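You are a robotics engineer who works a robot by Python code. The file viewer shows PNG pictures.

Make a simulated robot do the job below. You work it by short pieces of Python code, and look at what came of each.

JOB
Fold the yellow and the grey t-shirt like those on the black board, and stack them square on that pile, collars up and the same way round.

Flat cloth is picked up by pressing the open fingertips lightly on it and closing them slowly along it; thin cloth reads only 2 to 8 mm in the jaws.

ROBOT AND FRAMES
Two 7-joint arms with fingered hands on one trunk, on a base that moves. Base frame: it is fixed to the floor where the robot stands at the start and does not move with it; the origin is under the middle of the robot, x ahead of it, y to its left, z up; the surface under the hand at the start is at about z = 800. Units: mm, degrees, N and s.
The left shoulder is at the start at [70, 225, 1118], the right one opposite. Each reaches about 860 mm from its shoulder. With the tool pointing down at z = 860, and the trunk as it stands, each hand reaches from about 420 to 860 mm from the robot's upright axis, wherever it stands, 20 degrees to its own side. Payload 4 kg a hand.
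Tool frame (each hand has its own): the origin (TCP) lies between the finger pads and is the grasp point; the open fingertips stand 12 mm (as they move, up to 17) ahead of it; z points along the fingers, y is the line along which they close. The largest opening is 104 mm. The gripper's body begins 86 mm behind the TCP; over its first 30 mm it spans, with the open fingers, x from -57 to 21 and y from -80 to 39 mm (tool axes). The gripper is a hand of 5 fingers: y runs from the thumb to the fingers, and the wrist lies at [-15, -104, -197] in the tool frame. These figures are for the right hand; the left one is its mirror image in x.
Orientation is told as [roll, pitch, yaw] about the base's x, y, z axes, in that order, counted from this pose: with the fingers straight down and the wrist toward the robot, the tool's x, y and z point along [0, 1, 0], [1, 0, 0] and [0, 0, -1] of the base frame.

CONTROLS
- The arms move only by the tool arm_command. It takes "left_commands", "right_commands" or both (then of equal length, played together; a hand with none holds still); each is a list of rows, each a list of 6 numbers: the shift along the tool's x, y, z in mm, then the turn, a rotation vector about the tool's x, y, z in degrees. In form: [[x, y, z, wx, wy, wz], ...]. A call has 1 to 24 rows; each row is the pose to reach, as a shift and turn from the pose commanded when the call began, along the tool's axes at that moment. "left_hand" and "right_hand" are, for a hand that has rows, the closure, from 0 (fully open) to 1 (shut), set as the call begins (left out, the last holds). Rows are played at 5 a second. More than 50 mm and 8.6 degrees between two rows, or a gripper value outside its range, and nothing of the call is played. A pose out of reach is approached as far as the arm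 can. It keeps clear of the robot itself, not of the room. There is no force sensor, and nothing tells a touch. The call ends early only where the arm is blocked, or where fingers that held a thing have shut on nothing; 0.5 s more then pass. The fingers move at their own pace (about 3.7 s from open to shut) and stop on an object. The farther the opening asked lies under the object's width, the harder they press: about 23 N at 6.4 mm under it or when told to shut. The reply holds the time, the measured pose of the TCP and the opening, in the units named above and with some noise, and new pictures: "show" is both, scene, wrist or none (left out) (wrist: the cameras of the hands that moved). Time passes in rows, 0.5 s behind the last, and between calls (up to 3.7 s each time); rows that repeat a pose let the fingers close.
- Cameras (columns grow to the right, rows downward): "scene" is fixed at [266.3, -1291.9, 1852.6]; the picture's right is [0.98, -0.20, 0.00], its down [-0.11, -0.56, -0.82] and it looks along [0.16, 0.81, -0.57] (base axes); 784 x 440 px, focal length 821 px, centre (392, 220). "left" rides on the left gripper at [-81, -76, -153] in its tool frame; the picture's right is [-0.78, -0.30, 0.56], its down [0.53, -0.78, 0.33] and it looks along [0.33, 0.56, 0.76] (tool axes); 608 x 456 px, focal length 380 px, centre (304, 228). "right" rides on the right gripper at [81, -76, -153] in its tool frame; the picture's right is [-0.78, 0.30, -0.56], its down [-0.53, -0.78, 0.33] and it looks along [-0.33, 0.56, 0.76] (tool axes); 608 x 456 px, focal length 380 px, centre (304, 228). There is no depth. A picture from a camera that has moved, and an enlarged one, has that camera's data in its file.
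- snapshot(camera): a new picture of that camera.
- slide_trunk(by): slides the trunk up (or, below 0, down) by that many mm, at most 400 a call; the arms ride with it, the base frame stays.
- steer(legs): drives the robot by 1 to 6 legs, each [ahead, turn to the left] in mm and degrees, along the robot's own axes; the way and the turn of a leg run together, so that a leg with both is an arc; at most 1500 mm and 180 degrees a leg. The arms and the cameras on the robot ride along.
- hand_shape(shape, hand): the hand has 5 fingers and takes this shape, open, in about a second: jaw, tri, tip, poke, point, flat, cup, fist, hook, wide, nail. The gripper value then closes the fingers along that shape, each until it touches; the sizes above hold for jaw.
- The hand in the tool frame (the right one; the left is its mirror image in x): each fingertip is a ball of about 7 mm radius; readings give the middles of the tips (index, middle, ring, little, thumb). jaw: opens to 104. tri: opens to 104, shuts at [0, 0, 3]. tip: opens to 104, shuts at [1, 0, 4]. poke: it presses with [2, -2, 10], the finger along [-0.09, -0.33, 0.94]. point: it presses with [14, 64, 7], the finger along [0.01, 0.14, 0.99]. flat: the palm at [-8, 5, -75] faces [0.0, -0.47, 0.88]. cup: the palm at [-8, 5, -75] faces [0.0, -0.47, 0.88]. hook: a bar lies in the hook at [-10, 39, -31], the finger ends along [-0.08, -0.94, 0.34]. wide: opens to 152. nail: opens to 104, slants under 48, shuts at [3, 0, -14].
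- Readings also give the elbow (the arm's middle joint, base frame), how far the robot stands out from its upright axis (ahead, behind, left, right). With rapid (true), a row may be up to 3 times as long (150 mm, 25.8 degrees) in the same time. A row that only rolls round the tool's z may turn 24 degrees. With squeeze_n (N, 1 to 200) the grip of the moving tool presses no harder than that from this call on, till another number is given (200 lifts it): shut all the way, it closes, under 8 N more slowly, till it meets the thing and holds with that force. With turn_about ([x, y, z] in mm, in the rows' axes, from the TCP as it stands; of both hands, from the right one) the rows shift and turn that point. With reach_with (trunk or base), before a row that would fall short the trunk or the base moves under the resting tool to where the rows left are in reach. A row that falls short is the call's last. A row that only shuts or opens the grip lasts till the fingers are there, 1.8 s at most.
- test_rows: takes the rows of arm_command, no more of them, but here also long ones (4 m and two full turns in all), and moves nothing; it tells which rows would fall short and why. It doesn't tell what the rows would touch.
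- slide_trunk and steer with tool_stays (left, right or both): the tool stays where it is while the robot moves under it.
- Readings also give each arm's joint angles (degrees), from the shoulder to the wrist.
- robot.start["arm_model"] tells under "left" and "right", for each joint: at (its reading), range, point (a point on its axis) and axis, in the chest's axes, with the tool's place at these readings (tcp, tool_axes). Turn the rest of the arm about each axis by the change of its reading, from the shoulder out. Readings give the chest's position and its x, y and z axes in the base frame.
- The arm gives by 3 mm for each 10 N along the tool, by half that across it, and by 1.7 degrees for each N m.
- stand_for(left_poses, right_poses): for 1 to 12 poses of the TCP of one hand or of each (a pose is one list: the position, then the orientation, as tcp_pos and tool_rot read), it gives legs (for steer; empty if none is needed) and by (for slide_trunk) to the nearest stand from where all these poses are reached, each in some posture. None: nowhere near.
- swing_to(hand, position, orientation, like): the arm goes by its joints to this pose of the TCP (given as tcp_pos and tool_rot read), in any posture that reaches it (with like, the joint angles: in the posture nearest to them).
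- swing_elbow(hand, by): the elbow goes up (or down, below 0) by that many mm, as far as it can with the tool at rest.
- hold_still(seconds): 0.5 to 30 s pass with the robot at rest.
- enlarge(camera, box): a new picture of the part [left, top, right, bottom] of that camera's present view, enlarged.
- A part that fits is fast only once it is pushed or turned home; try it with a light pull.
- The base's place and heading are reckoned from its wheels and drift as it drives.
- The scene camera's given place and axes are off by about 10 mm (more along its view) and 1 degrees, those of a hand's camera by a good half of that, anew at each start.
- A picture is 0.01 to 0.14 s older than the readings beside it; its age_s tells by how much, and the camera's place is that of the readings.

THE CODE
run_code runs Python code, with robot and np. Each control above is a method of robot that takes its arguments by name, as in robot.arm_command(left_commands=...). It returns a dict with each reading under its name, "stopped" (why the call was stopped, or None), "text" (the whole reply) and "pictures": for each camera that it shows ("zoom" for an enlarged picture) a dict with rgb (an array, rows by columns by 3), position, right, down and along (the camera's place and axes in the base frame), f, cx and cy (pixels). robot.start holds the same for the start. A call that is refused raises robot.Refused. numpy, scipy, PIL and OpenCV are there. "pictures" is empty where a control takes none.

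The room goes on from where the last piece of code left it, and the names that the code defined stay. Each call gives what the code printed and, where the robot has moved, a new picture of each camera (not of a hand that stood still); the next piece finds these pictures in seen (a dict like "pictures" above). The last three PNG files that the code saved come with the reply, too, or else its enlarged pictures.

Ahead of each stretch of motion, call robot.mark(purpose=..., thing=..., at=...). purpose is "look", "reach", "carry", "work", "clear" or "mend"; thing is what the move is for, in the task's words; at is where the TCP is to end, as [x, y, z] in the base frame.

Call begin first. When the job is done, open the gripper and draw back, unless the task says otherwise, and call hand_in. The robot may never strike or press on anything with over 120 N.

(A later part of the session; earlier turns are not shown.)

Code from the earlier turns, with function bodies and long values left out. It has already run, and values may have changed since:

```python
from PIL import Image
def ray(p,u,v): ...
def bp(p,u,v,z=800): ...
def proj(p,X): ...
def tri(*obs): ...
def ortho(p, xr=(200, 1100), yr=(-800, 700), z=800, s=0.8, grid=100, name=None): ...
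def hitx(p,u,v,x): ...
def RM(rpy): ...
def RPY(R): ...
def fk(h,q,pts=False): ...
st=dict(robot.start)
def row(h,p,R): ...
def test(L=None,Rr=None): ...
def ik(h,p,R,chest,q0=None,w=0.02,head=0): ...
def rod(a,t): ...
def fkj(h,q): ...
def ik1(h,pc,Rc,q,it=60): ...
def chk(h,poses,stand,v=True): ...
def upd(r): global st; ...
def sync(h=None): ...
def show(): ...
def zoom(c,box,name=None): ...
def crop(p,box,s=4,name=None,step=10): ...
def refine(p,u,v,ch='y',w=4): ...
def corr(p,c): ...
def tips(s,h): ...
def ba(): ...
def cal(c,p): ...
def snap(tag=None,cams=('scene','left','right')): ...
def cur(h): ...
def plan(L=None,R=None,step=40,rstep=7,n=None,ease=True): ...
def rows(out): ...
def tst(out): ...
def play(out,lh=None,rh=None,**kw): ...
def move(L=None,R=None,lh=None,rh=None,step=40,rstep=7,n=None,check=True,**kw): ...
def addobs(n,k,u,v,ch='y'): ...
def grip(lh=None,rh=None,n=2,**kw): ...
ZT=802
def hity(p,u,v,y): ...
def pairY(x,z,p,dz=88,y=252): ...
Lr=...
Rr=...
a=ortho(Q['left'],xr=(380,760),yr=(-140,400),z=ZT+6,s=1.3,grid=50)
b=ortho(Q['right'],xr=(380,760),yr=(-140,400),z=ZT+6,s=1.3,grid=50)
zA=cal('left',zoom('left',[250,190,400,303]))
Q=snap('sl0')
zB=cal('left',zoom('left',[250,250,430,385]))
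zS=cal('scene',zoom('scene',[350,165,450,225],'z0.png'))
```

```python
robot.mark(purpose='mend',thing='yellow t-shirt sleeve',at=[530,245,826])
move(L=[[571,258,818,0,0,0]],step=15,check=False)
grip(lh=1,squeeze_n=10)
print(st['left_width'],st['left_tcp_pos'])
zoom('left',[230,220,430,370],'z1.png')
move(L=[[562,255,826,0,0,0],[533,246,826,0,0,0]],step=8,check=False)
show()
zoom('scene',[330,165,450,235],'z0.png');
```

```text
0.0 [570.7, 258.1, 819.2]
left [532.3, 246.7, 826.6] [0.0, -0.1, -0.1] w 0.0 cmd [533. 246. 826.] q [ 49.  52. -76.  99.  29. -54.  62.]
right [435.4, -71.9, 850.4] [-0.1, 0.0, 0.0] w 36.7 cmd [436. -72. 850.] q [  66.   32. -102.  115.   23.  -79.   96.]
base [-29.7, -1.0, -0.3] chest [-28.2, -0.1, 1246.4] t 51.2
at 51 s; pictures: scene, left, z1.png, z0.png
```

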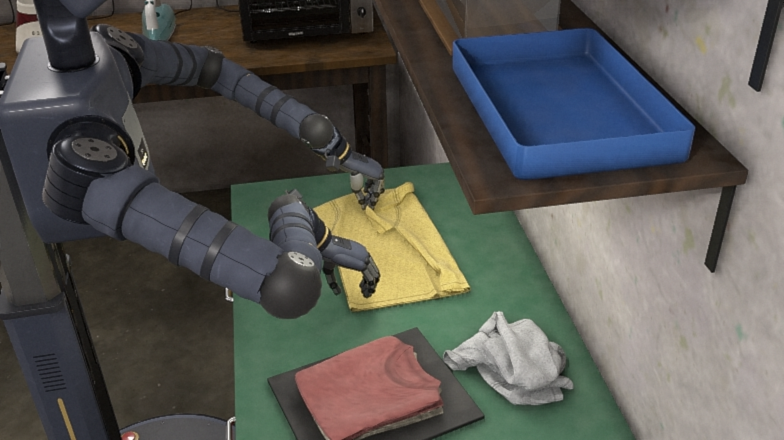

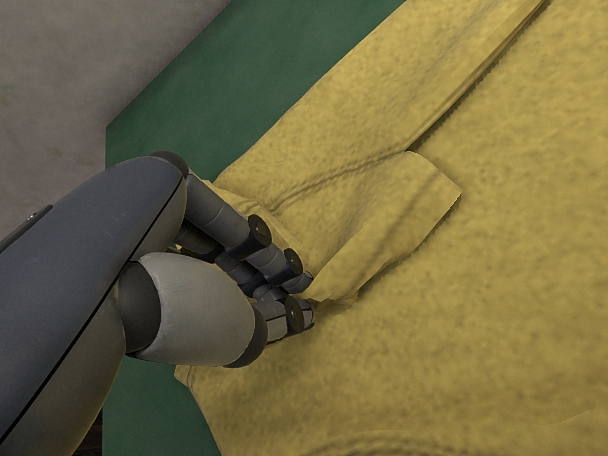

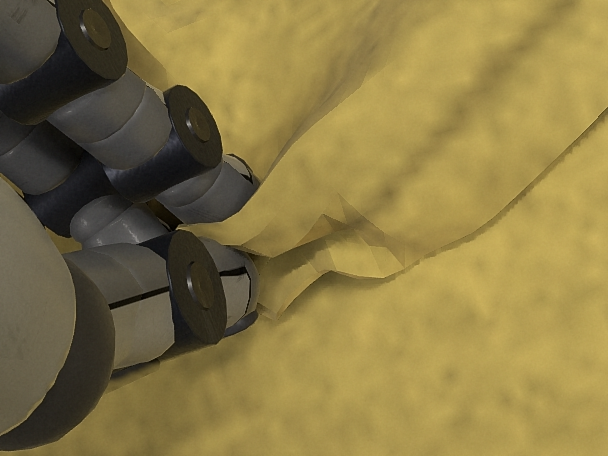

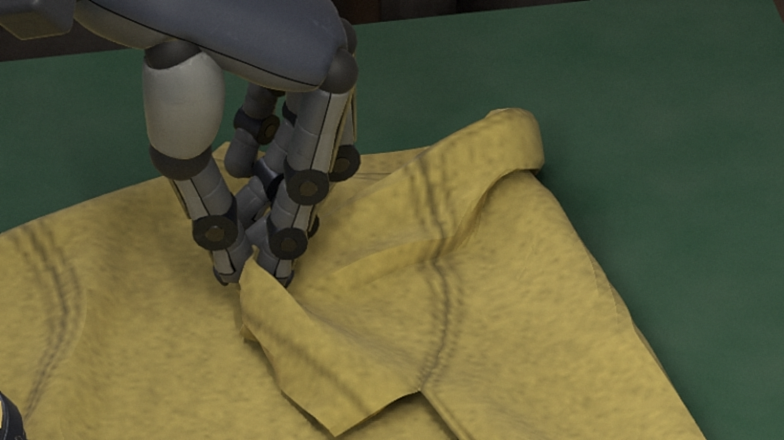

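```python
Q=snap('sl1')
zS=cal('scene',zoom('scene',[340,170,480,300],'z0.png'))
a=ortho(zS,xr=(480,720),yr=(0,400),z=ZT+8,s=2.5,grid=20,name='o.png')
zL=cal('left',zoom('left',[170,140,370,290],'z1.png'))
```

```text
at 51 s; pictures: z0.png, o.png, z1.png
```

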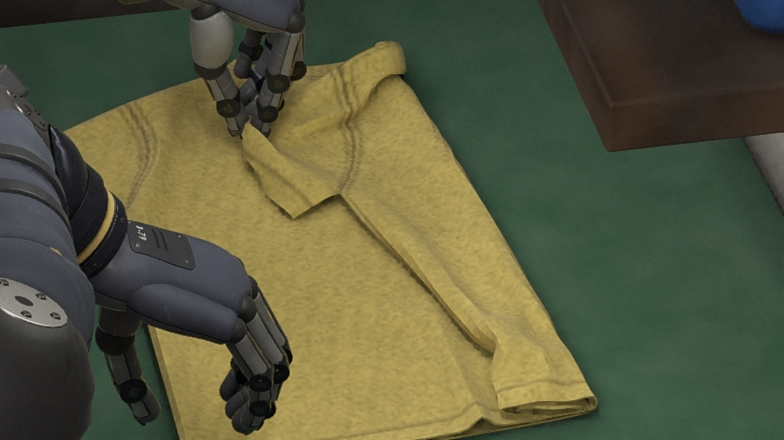

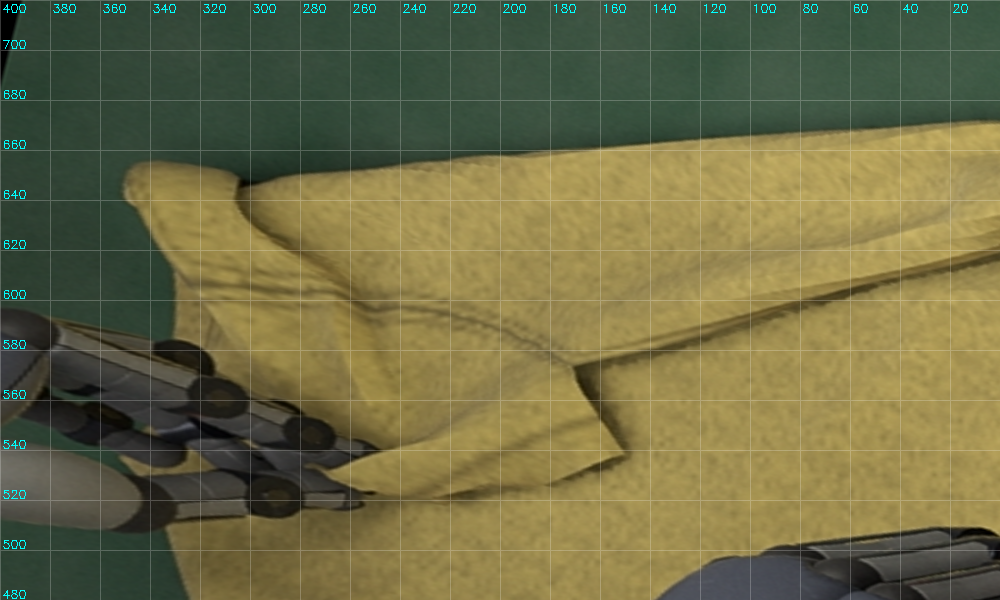

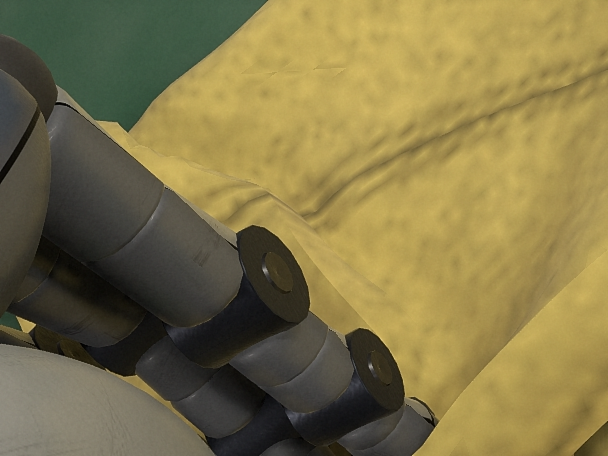

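```python
robot.mark(purpose='mend',thing='yellow t-shirt sleeve',at=[690,262,925])
move(L=[[560,250,870,0,0,0],[620,257,918,0,-4,0],[700,262,925,0,-8,0]],step=18)
show()
Q=snap('sl2')
zS=cal('scene',zoom('scene',[330,130,480,250],'z0.png'))
ortho(Q['scene'],xr=(300,800),yr=(-150,450),z=ZT+4,s=1.5,grid=50,name='o.png');
```

```text
14 rows: every row is in reach
left [699.2, 262.3, 925.3] [0.0, -7.9, 0.0] w 0.0 cmd [700. 262. 925.] q [ 66.  38. -73.  70.  43. -48.  42.]
right [435.6, -72.0, 850.3] [-0.1, 0.0, 0.0] w 36.7 cmd [436. -72. 850.] q [  66.   32. -102.  115.   23.  -79.   96.]
base [-29.7, -1.0, -0.3] chest [-27.9, -0.2, 1247.0] t 54.4
at 54 s; pictures: scene, left, z0.png, o.png
```

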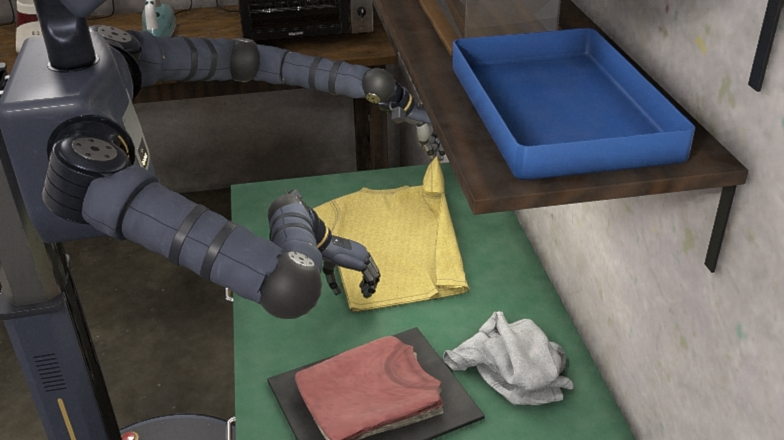

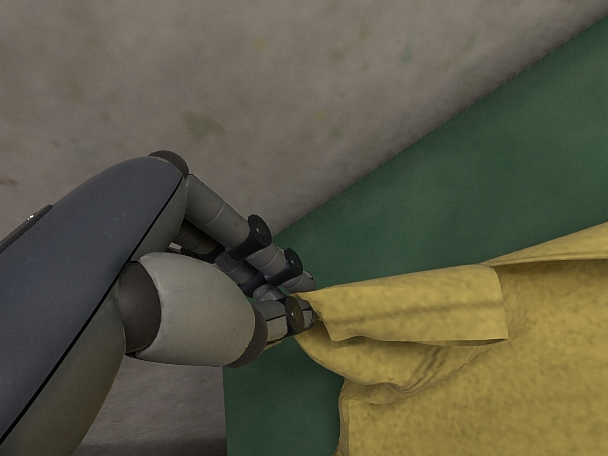

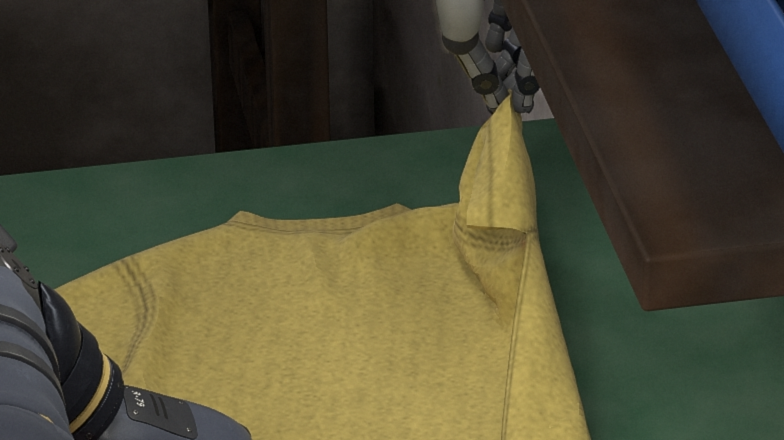

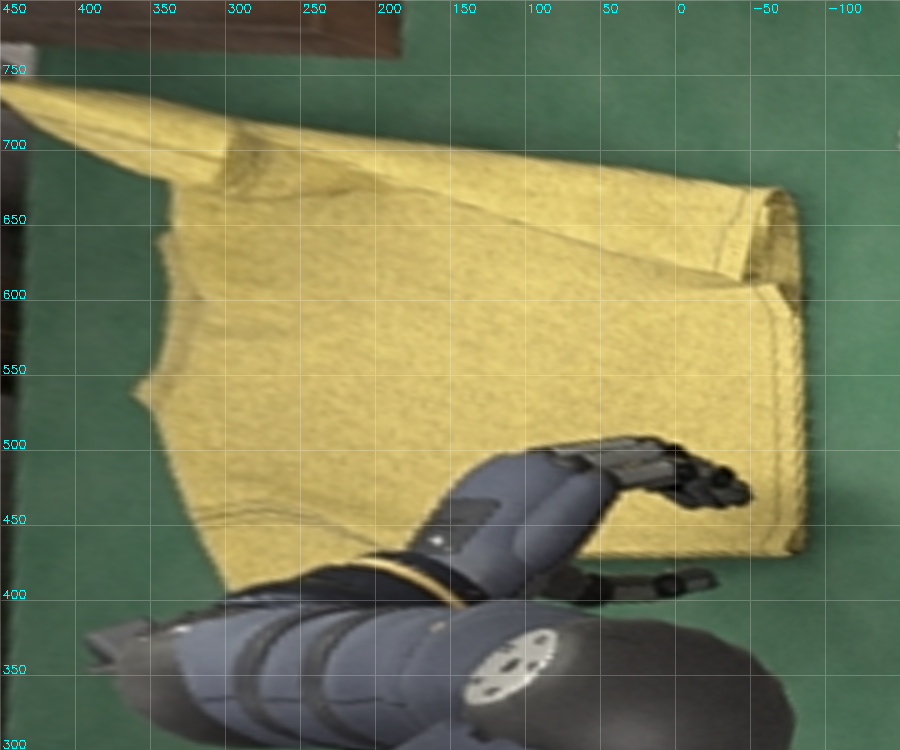

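```python
move(L=[[725,262,925,0,-10,-30]],step=10,rstep=5)
show()
Q=snap('sl3')
zS=cal('scene',zoom('scene',[330,130,480,250],'z0.png'))
ortho(Q['scene'],xr=(300,800),yr=(-150,450),z=ZT+4,s=1.5,grid=50,name='o.png');
```

```text
9 rows: every row is in reach
left [724.2, 262.1, 925.1] [-0.1, -10.0, -30.0] w 0.0 cmd [725. 262. 925.] q [ 66.  33. -66.  48.  89. -41. -28.]
right [435.4, -71.8, 850.4] [-0.1, 0.0, 0.0] w 36.7 cmd [436. -72. 850.] q [  66.   32. -102.  115.   23.  -79.   96.]
base [-29.7, -1.0, -0.3] chest [-28.2, 0.0, 1247.0] t 57.1
at 57 s; pictures: scene, left, z0.png, o.png
```

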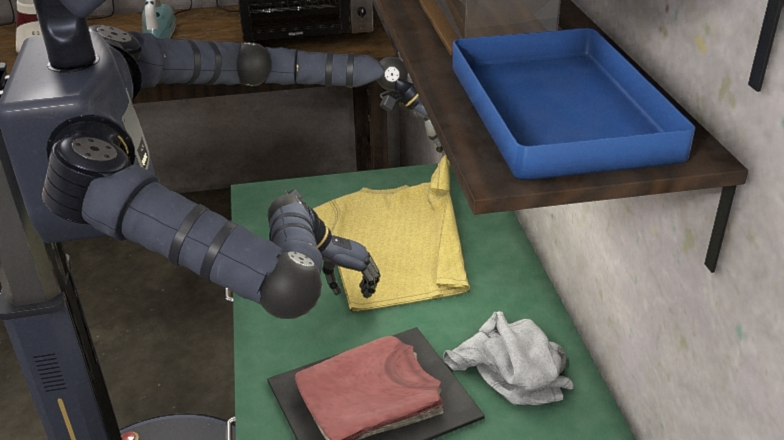

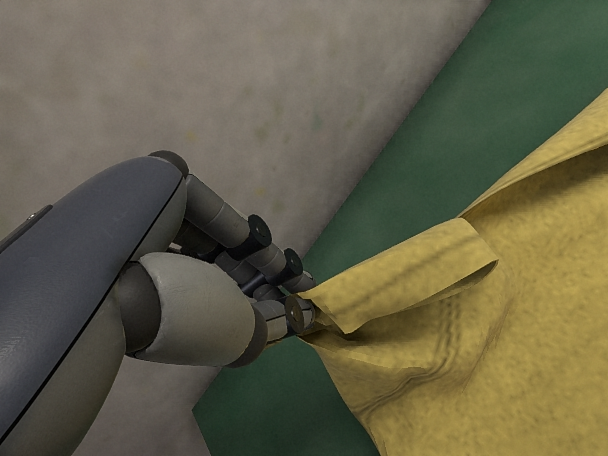

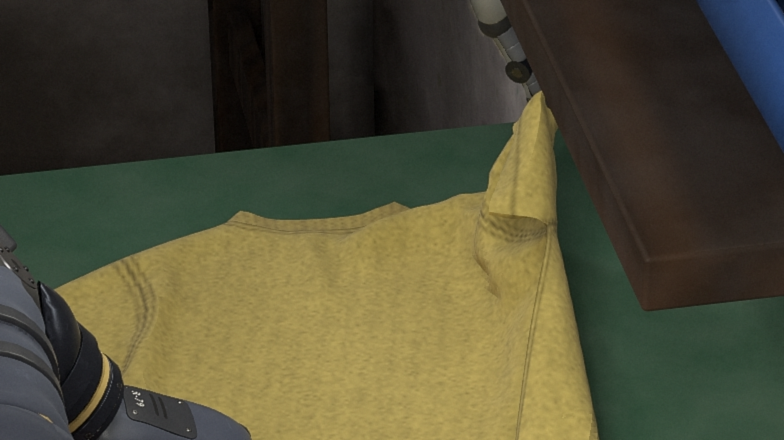

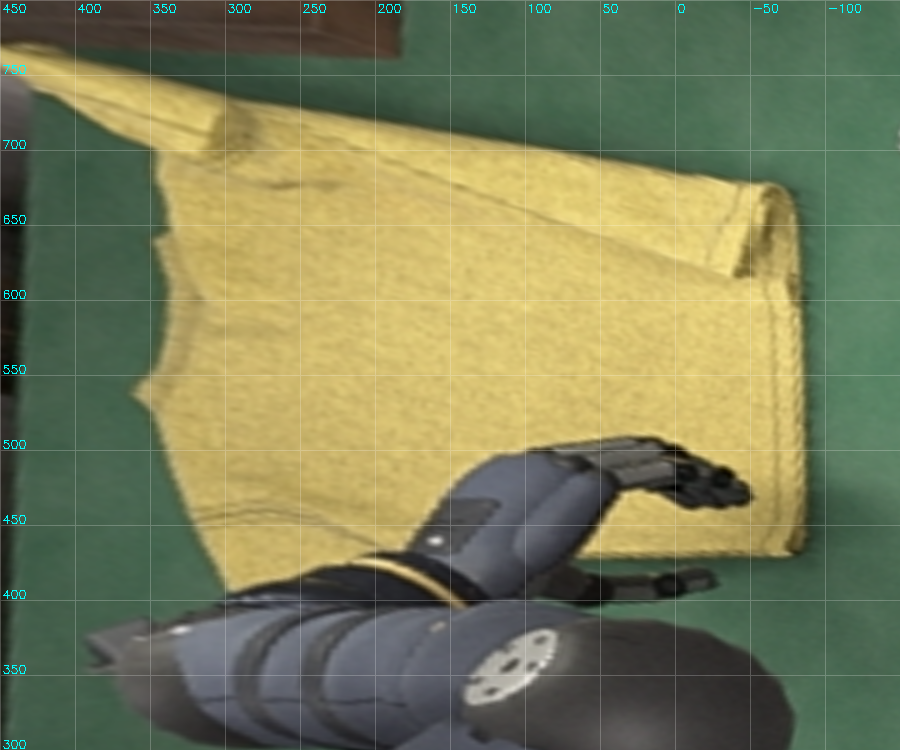

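```python
robot.mark(purpose='work',thing='yellow t-shirt',at=[581,254,825])
move(L=[[690,259,916,0,-7,-28],[635,257,898,0,-3,-25],[597,255,862,0,0,-22],[581,254,825,0,0,-20]],step=15,rstep=5)
show()
Q=snap('sl4')
zS=cal('scene',zoom('scene',[330,160,490,310],'z0.png'))
ortho(Q['scene'],xr=(300,800),yr=(-150,450),z=ZT+6,s=1.5,grid=50,name='o.png');
```

```text
15 rows: every row is in reach
left [580.3, 254.5, 825.6] [-0.2, -0.1, -20.0] w 0.0 cmd [581. 254. 825.] q [ 55.  49. -77.  83.  54. -38.  24.]
right [435.4, -71.8, 850.4] [-0.1, 0.0, 0.0] w 36.7 cmd [436. -72. 850.] q [  66.   32. -102.  115.   22.  -79.   96.]
base [-29.7, -1.0, -0.3] chest [-28.3, 0.1, 1248.1] t 60.6
at 61 s; pictures: scene, left, z0.png, o.png
```

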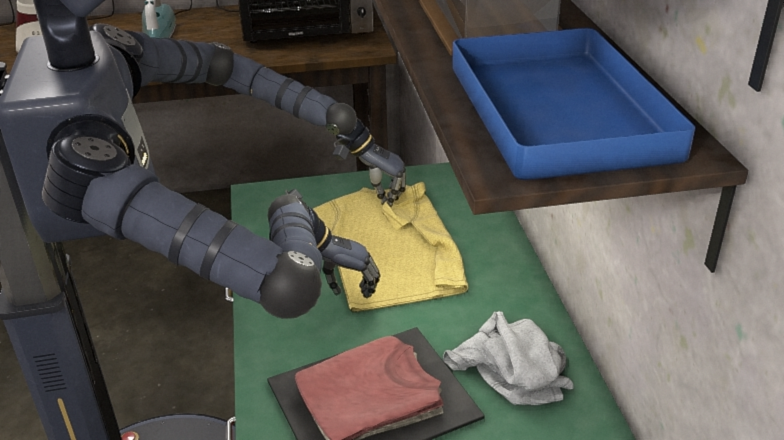

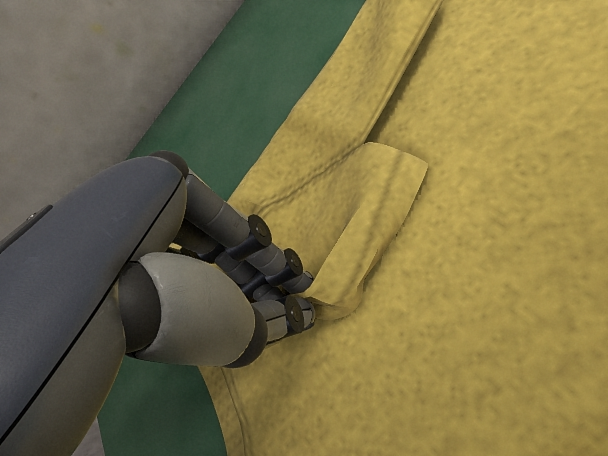

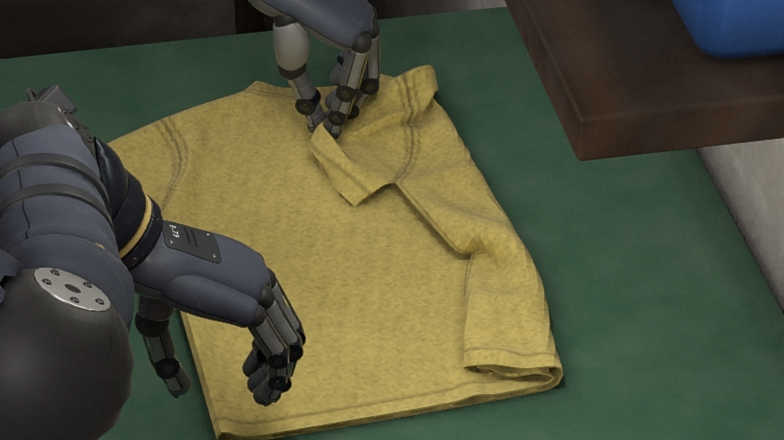

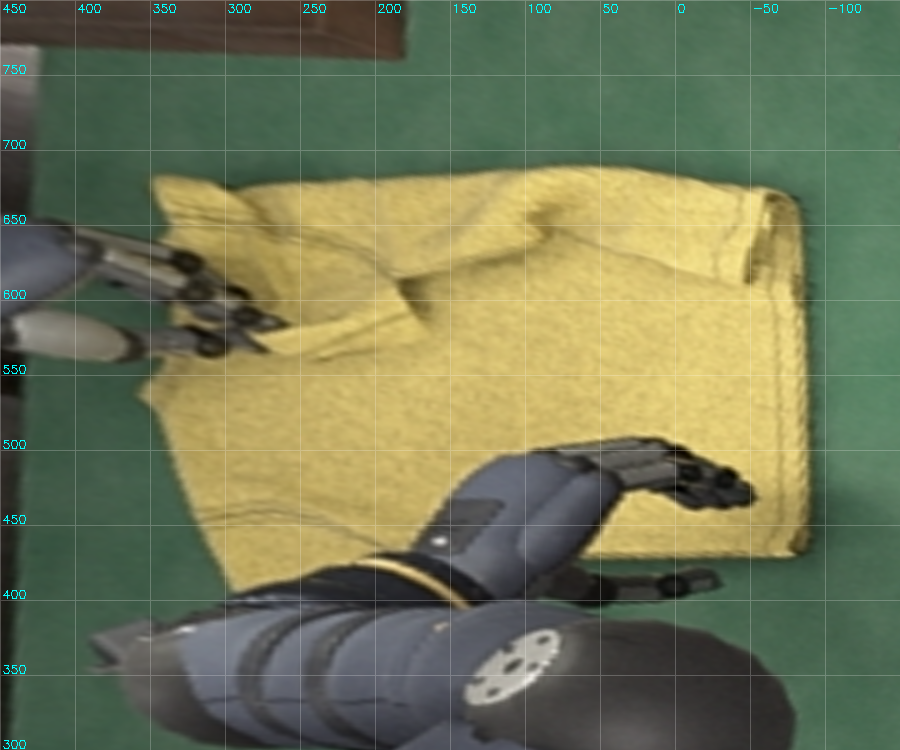

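```python
move(L=[[568,261,822,0,0,-20]],step=6,check=False)
Q=snap('sl5')
zS=cal('scene',zoom('scene',[330,160,490,310],'z0.png'))
ortho(Q['scene'],xr=(300,800),yr=(-150,450),z=ZT+6,s=1.5,grid=50,name='o.png');
```

```text
at 62 s; pictures: scene, left, z0.png, o.png
```

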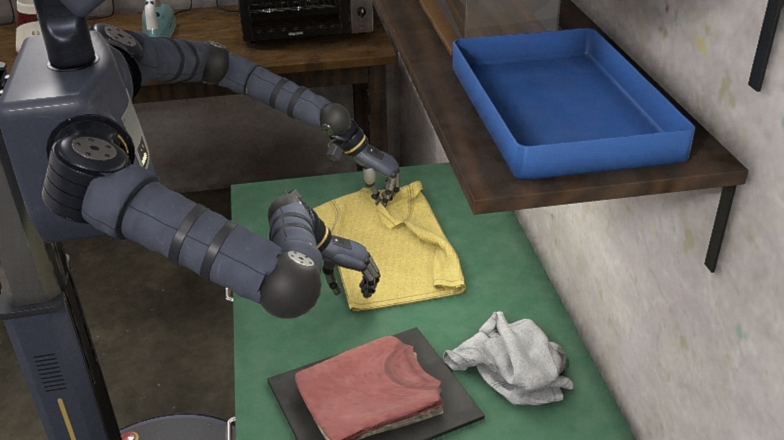

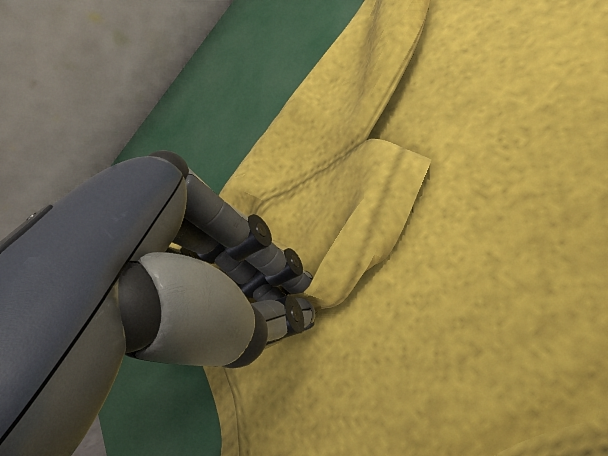

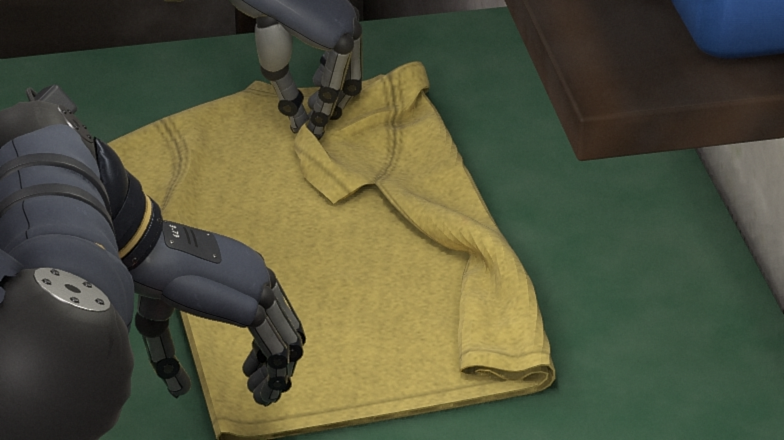

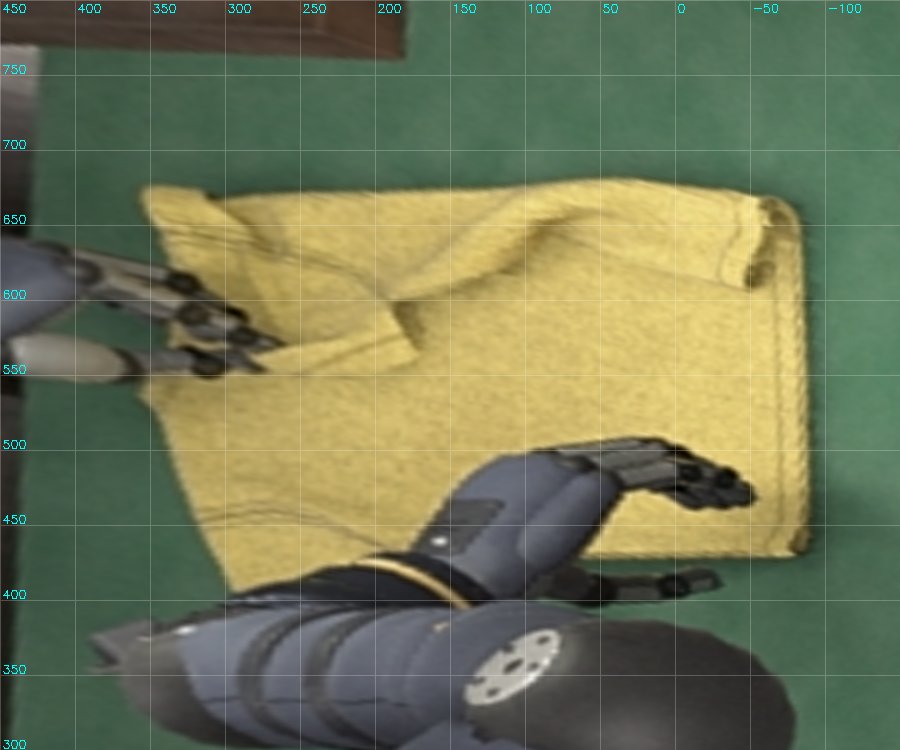

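```python
robot.mark(purpose='mend',thing='yellow t-shirt flap',at=[631,-50,815])
move(L=[[569,261,819,0,0,-20],[569,261,816,0,0,-20],[569,261,813,0,0,-20]],R=[[560,-45,870,0,0,0],[624,-24,850,0,0,0],[627,-24,815,0,0,0]],rh=0.88,step=22)
show()
zoom('right',[160,170,420,365],'z1.png')
move(R=[[631,-50,814.5,0,0,0]],step=4,check=False)
show()
Q=snap('sl6')
zS=cal('scene',zoom('scene',[330,160,490,310],'z0.png'))
zoom('right',[160,170,420,365],'z2.png');
```

```text
13 rows: every row is in reach
left [568.6, 261.1, 817.2] [-0.1, -0.3, -20.0] w 0.0 cmd [569. 261. 813.] q [ 53.  50. -77.  85.  53. -37.  25.]
right [626.3, -24.0, 816.3] [-0.1, -0.2, 0.0] w 12.6 cmd [627. -24. 815.] q [ 68.  11. -96.  63.  36. -55.  74.]
base [-29.7, -1.0, -0.3] chest [-29.1, -0.1, 1247.0] t 64.9
left [568.7, 260.9, 817.2] [-0.1, -0.4, -20.0] w 0.0 cmd [569. 261. 813.] q [ 53.  50. -77.  85.  52. -37.  25.]
right [630.0, -50.1, 815.8] [-0.1, -0.2, 0.0] w 12.8 cmd [631.  -50.  814.5] q [ 68.  14. -97.  65.  37. -53.  74.]
base [-29.7, -1.0, -0.3] chest [-29.0, -0.1, 1248.4] t 67.1
at 67 s; pictures: scene, right, left, z1.png, z0.png, z2.png
```

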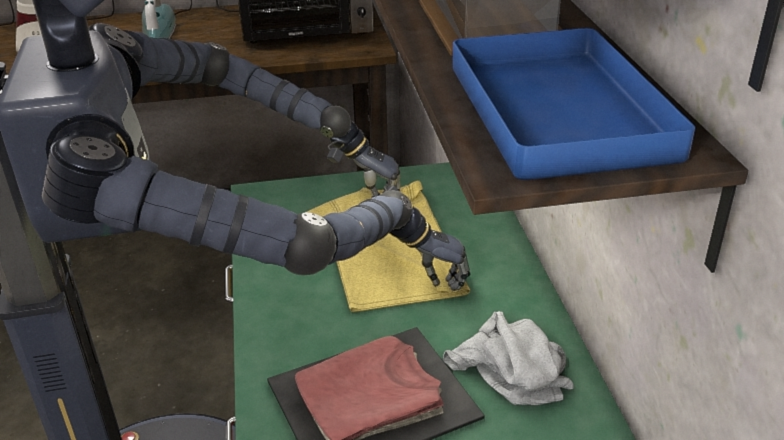

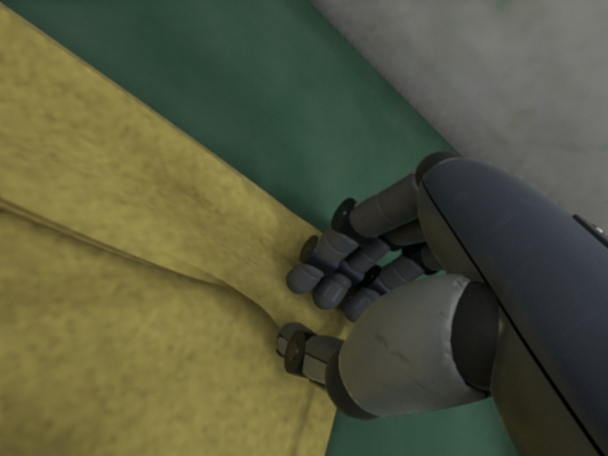

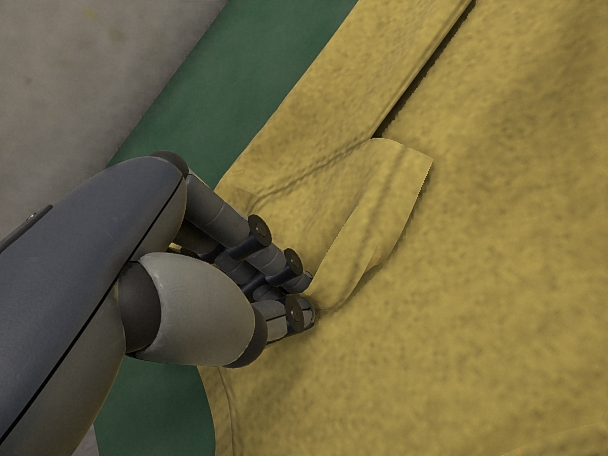

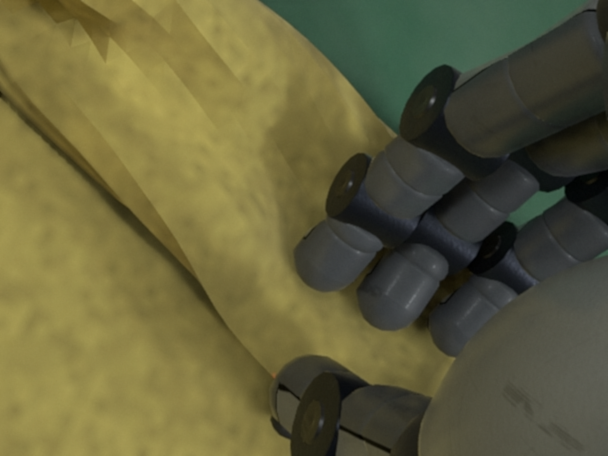

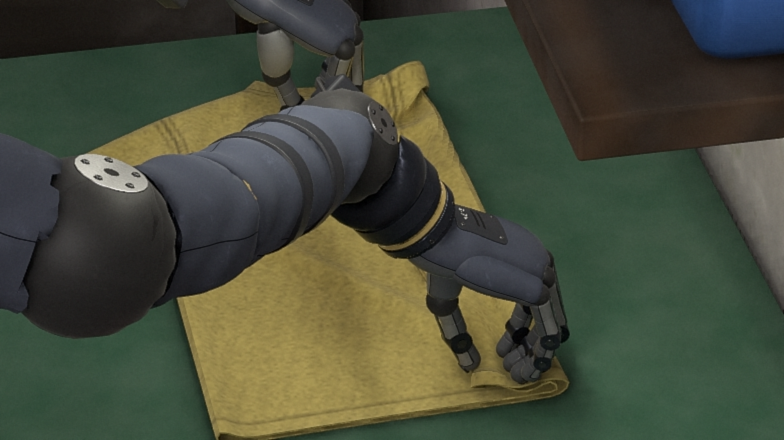

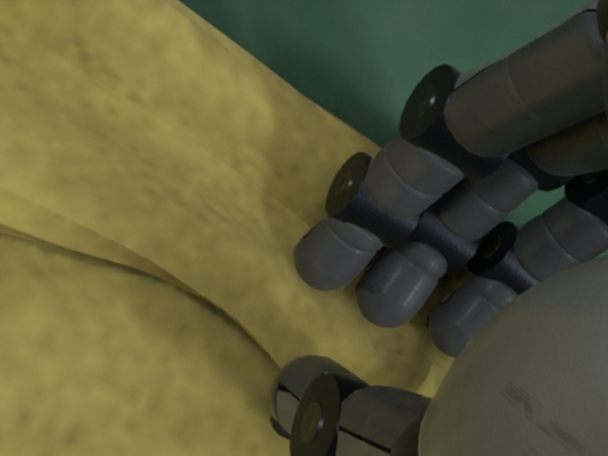

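```python
robot.mark(purpose='clear',thing='yellow t-shirt sleeve',at=[560,262,870])
Lr=[[569-min(18,2.6*i),261,815,0,0,-20] for i in range(10)]+[[551,261,825,0,0,-20],[555,260,850,0,0,-18],[570,255,870,0,0,-12]]
play({'left':np.array(Lr,float)},0.5,None)
show()
Q=snap('sl7')
zS=cal('scene',zoom('scene',[350,165,450,225],'z0.png'))
zL=cal('left',zoom('left',[200,170,480,380],'z1.png'))
ortho(Q['left'],xr=(480,720),yr=(120,400),z=ZT+8,s=2.5,grid=20,name='o.png');
```

```text
left [569.2, 254.3, 869.8] [-0.2, -0.2, -11.9] w 52.0 cmd [570. 255. 870.] q [ 56.  52. -74.  93.  46. -48.  39.]
right [630.2, -49.6, 815.6] [-0.1, -0.2, 0.0] w 12.9 cmd [631.  -50.  814.5] q [ 68.  14. -97.  65.  37. -53.  74.]
base [-29.7, -1.0, -0.3] chest [-28.5, 0.2, 1247.8] t 70.8
at 71 s; pictures: scene, left, z0.png, z1.png, o.png
```

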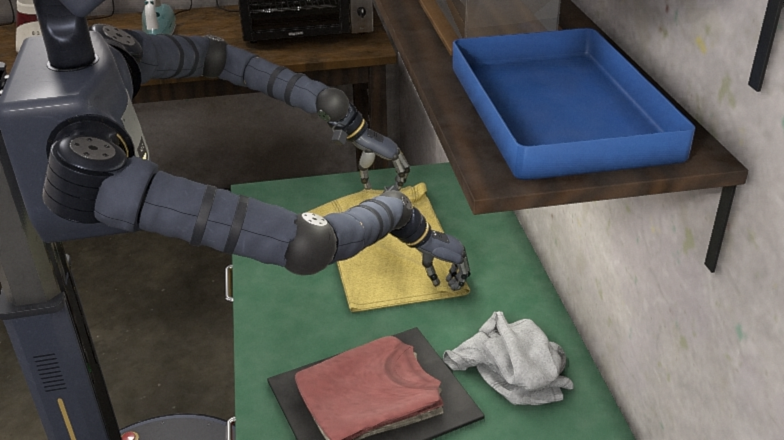

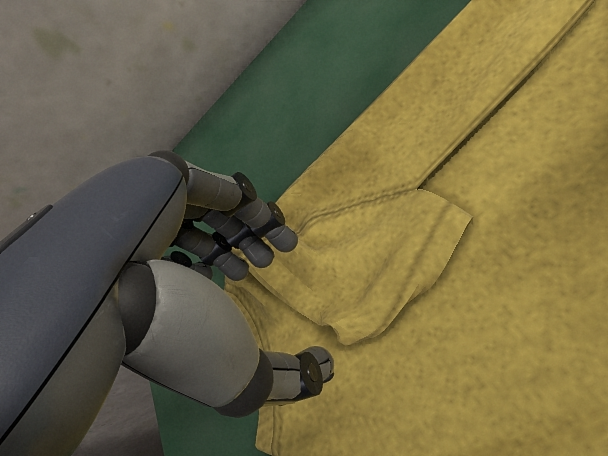

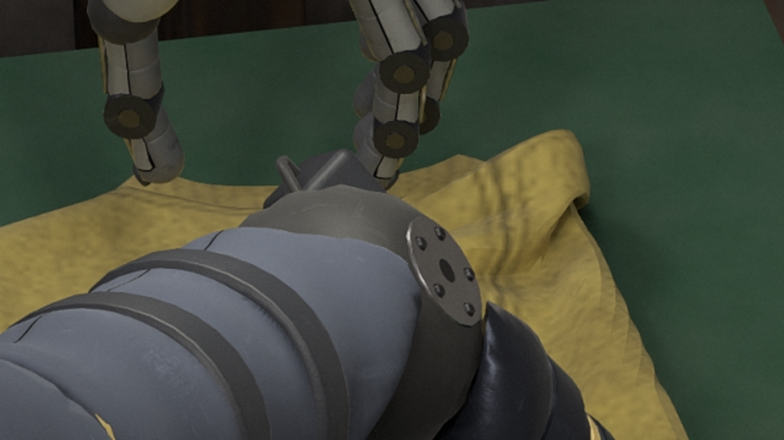

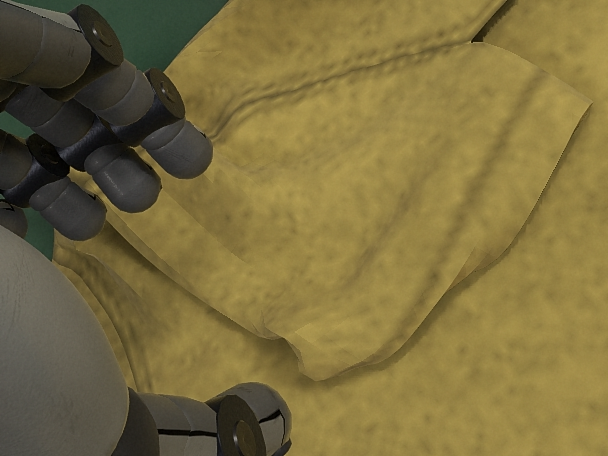

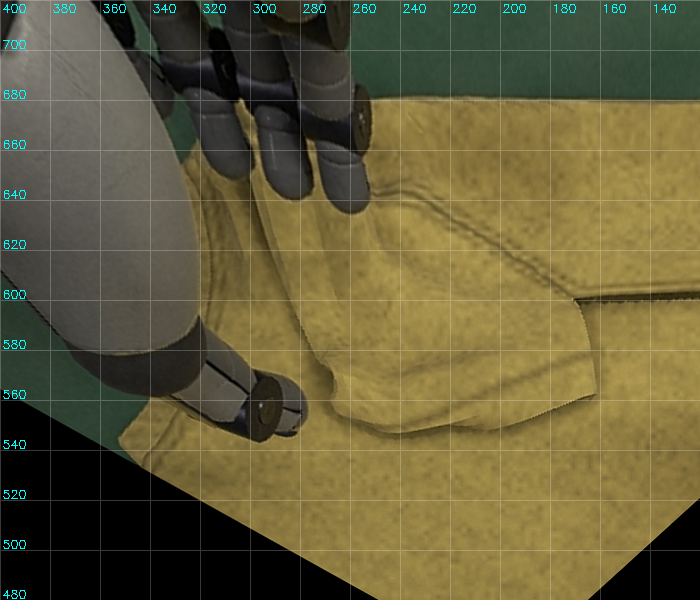

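```python
robot.mark(purpose='mend',thing='yellow t-shirt shoulder pleat',at=[644,335,816])
move(L=[[640,250,850,0,0,-28],[646,250,817,0,0,-30]],lh=0.88,step=14)
print(st['left_tcp_pos'],st['left_width'])
move(L=[[645,300,816.5,0,0,-30],[644,332,816.5,0,0,-30]],step=7,check=False)
print(st['left_tcp_pos'])
zS=cal('scene',zoom('scene',[350,165,450,225],'z0.png'))
move(L=[[640,334,835,0,0,-28],[590,310,885,0,0,-15]],R=[[630,-50,835,0,0,0],[570,-60,880,0,0,0]],lh=0.66,rh=0.66,step=25)
Q=snap('sl8')
zS=cal('scene',zoom('scene',[330,160,490,310],'z1.png'))
ortho(Q['left'],xr=(480,720),yr=(120,400),z=ZT+8,s=2.5,grid=20,name='o.png');
```

```text
10 rows: every row is in reach
[645.8, 249.8, 817.1] 12.8
[643.5, 329.4, 817.8]
6 rows: every row is in reach
at 78 s; pictures: scene, right, left, z0.png, z1.png, o.png
```

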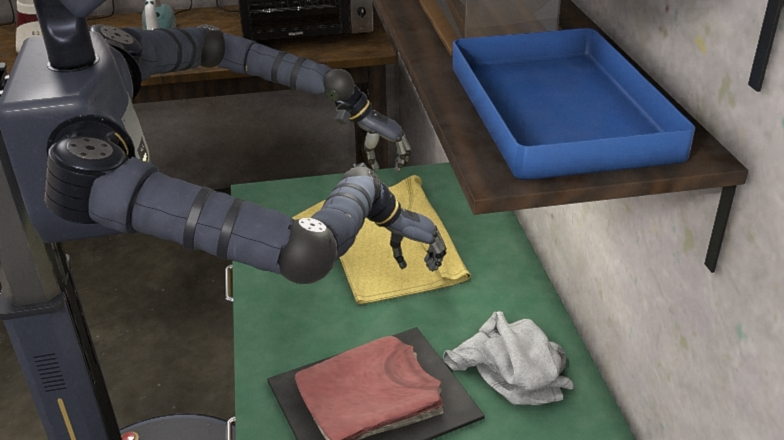

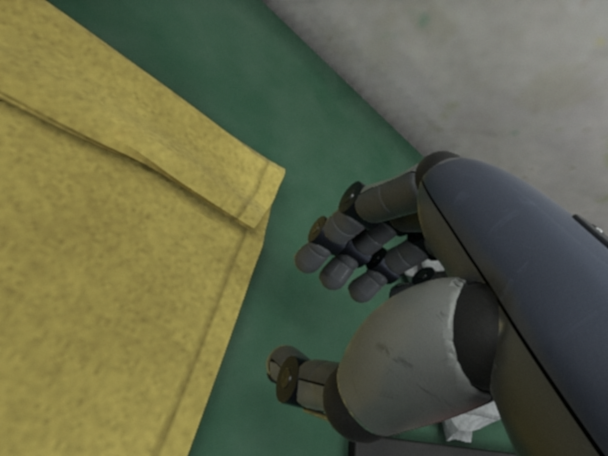

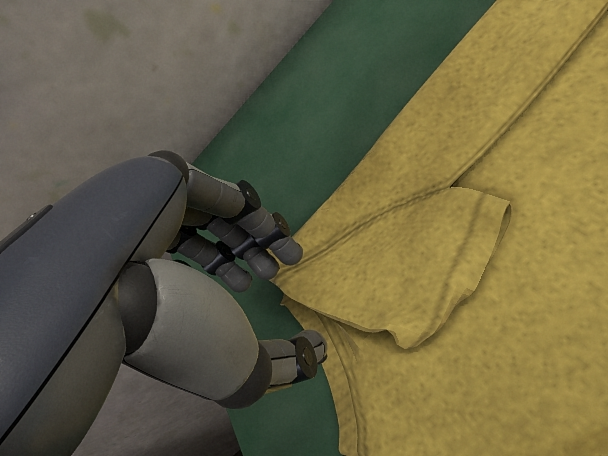

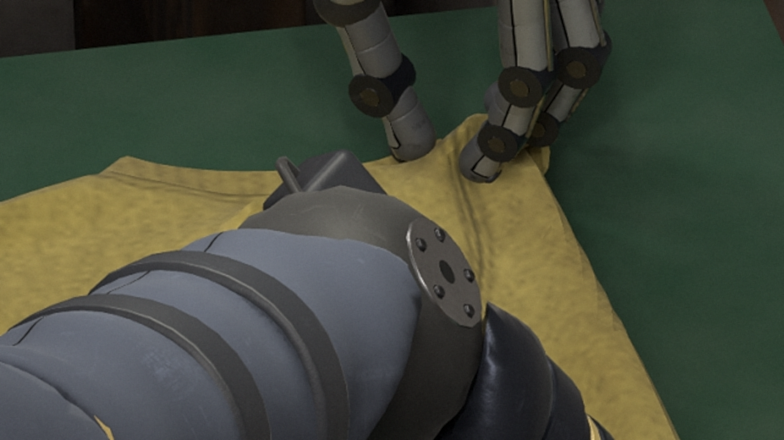

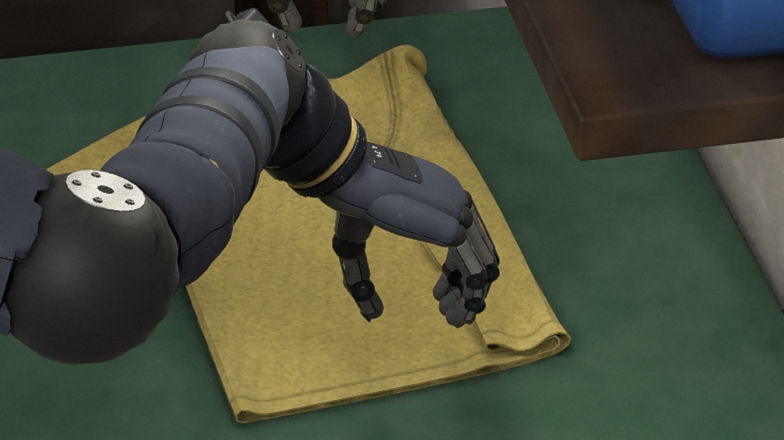

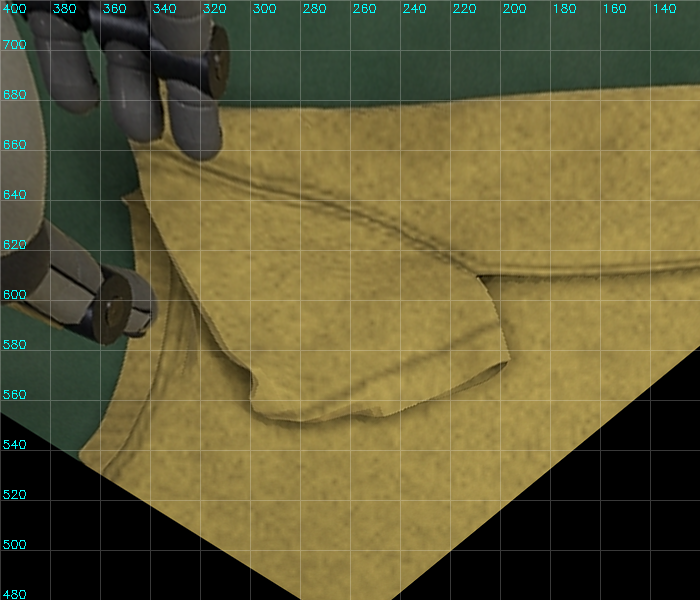

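```python
def mosaic(Q,xr=(250,800),yr=(-150,450),z=ZT+4,s=1.1,name='o.png',cams=('scene','left','right')):
    ims=[ortho(Q[c],xr=xr,yr=yr,z=z,s=s,grid=50) for c in cams]
    Image.fromarray(np.hstack(ims)).save(name)
ortho(Q['scene'],xr=(250,800),yr=(-150,450),z=ZT+4,s=1.5,grid=50,name='o1.png');
mosaic(Q,xr=(400,800),cams=('left','right'))
```

```text
at 78 s; pictures: o1.png, o.png
```

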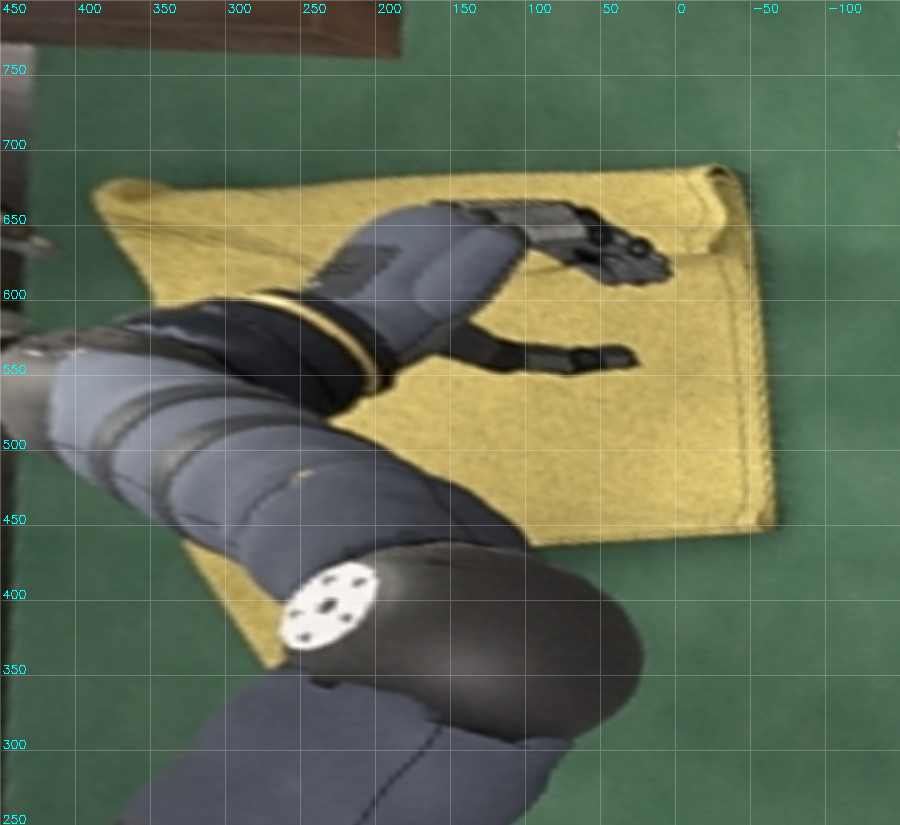

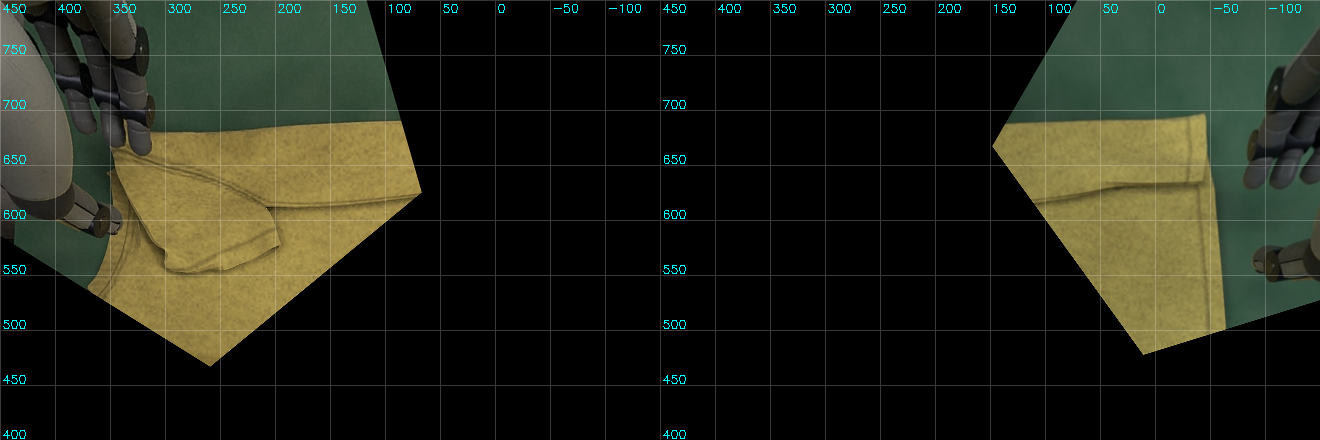

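```python
robot.mark(purpose='reach',thing='yellow t-shirt',at=[372,268,812])
move(L=[[420,275,885,0,0,-3],[374,268,850,0,0,0]],R=[[480,-48,870,0,0,0],[465,-45,850,0,0,0]],lh=0.72,rh=0.77,step=32)
show()
Q=snap('pre2')
a=ortho(Q['left'],xr=(300,560),yr=(120,400),z=ZT+3,s=2.5,grid=20)
b=ortho(Q['right'],xr=(400,660),yr=(-140,140),z=ZT+3,s=2.5,grid=20)
Image.fromarray(np.hstack([a,b])).save('o.png')
ortho(Q['scene'],xr=(250,800),yr=(-150,450),z=ZT+4,s=1.5,grid=50,name='o1.png');
```

```text
10 rows: every row is in reach
left [373.7, 267.7, 850.2] [-0.2, -0.2, -0.1] w 29.9 cmd [374. 268. 850.] q [ 38.  72. -78. 130.  14. -59.  79.]
right [464.2, -45.1, 850.4] [-0.1, -0.1, 0.0] w 21.8 cmd [465. -45. 850.] q [  67.   27. -101.  108.   26.  -77.   94.]
base [-29.7, -1.0, -0.3] chest [-28.2, 0.1, 1246.5] t 81.2
at 81 s; pictures: scene, right, left, o.png, o1.png
```

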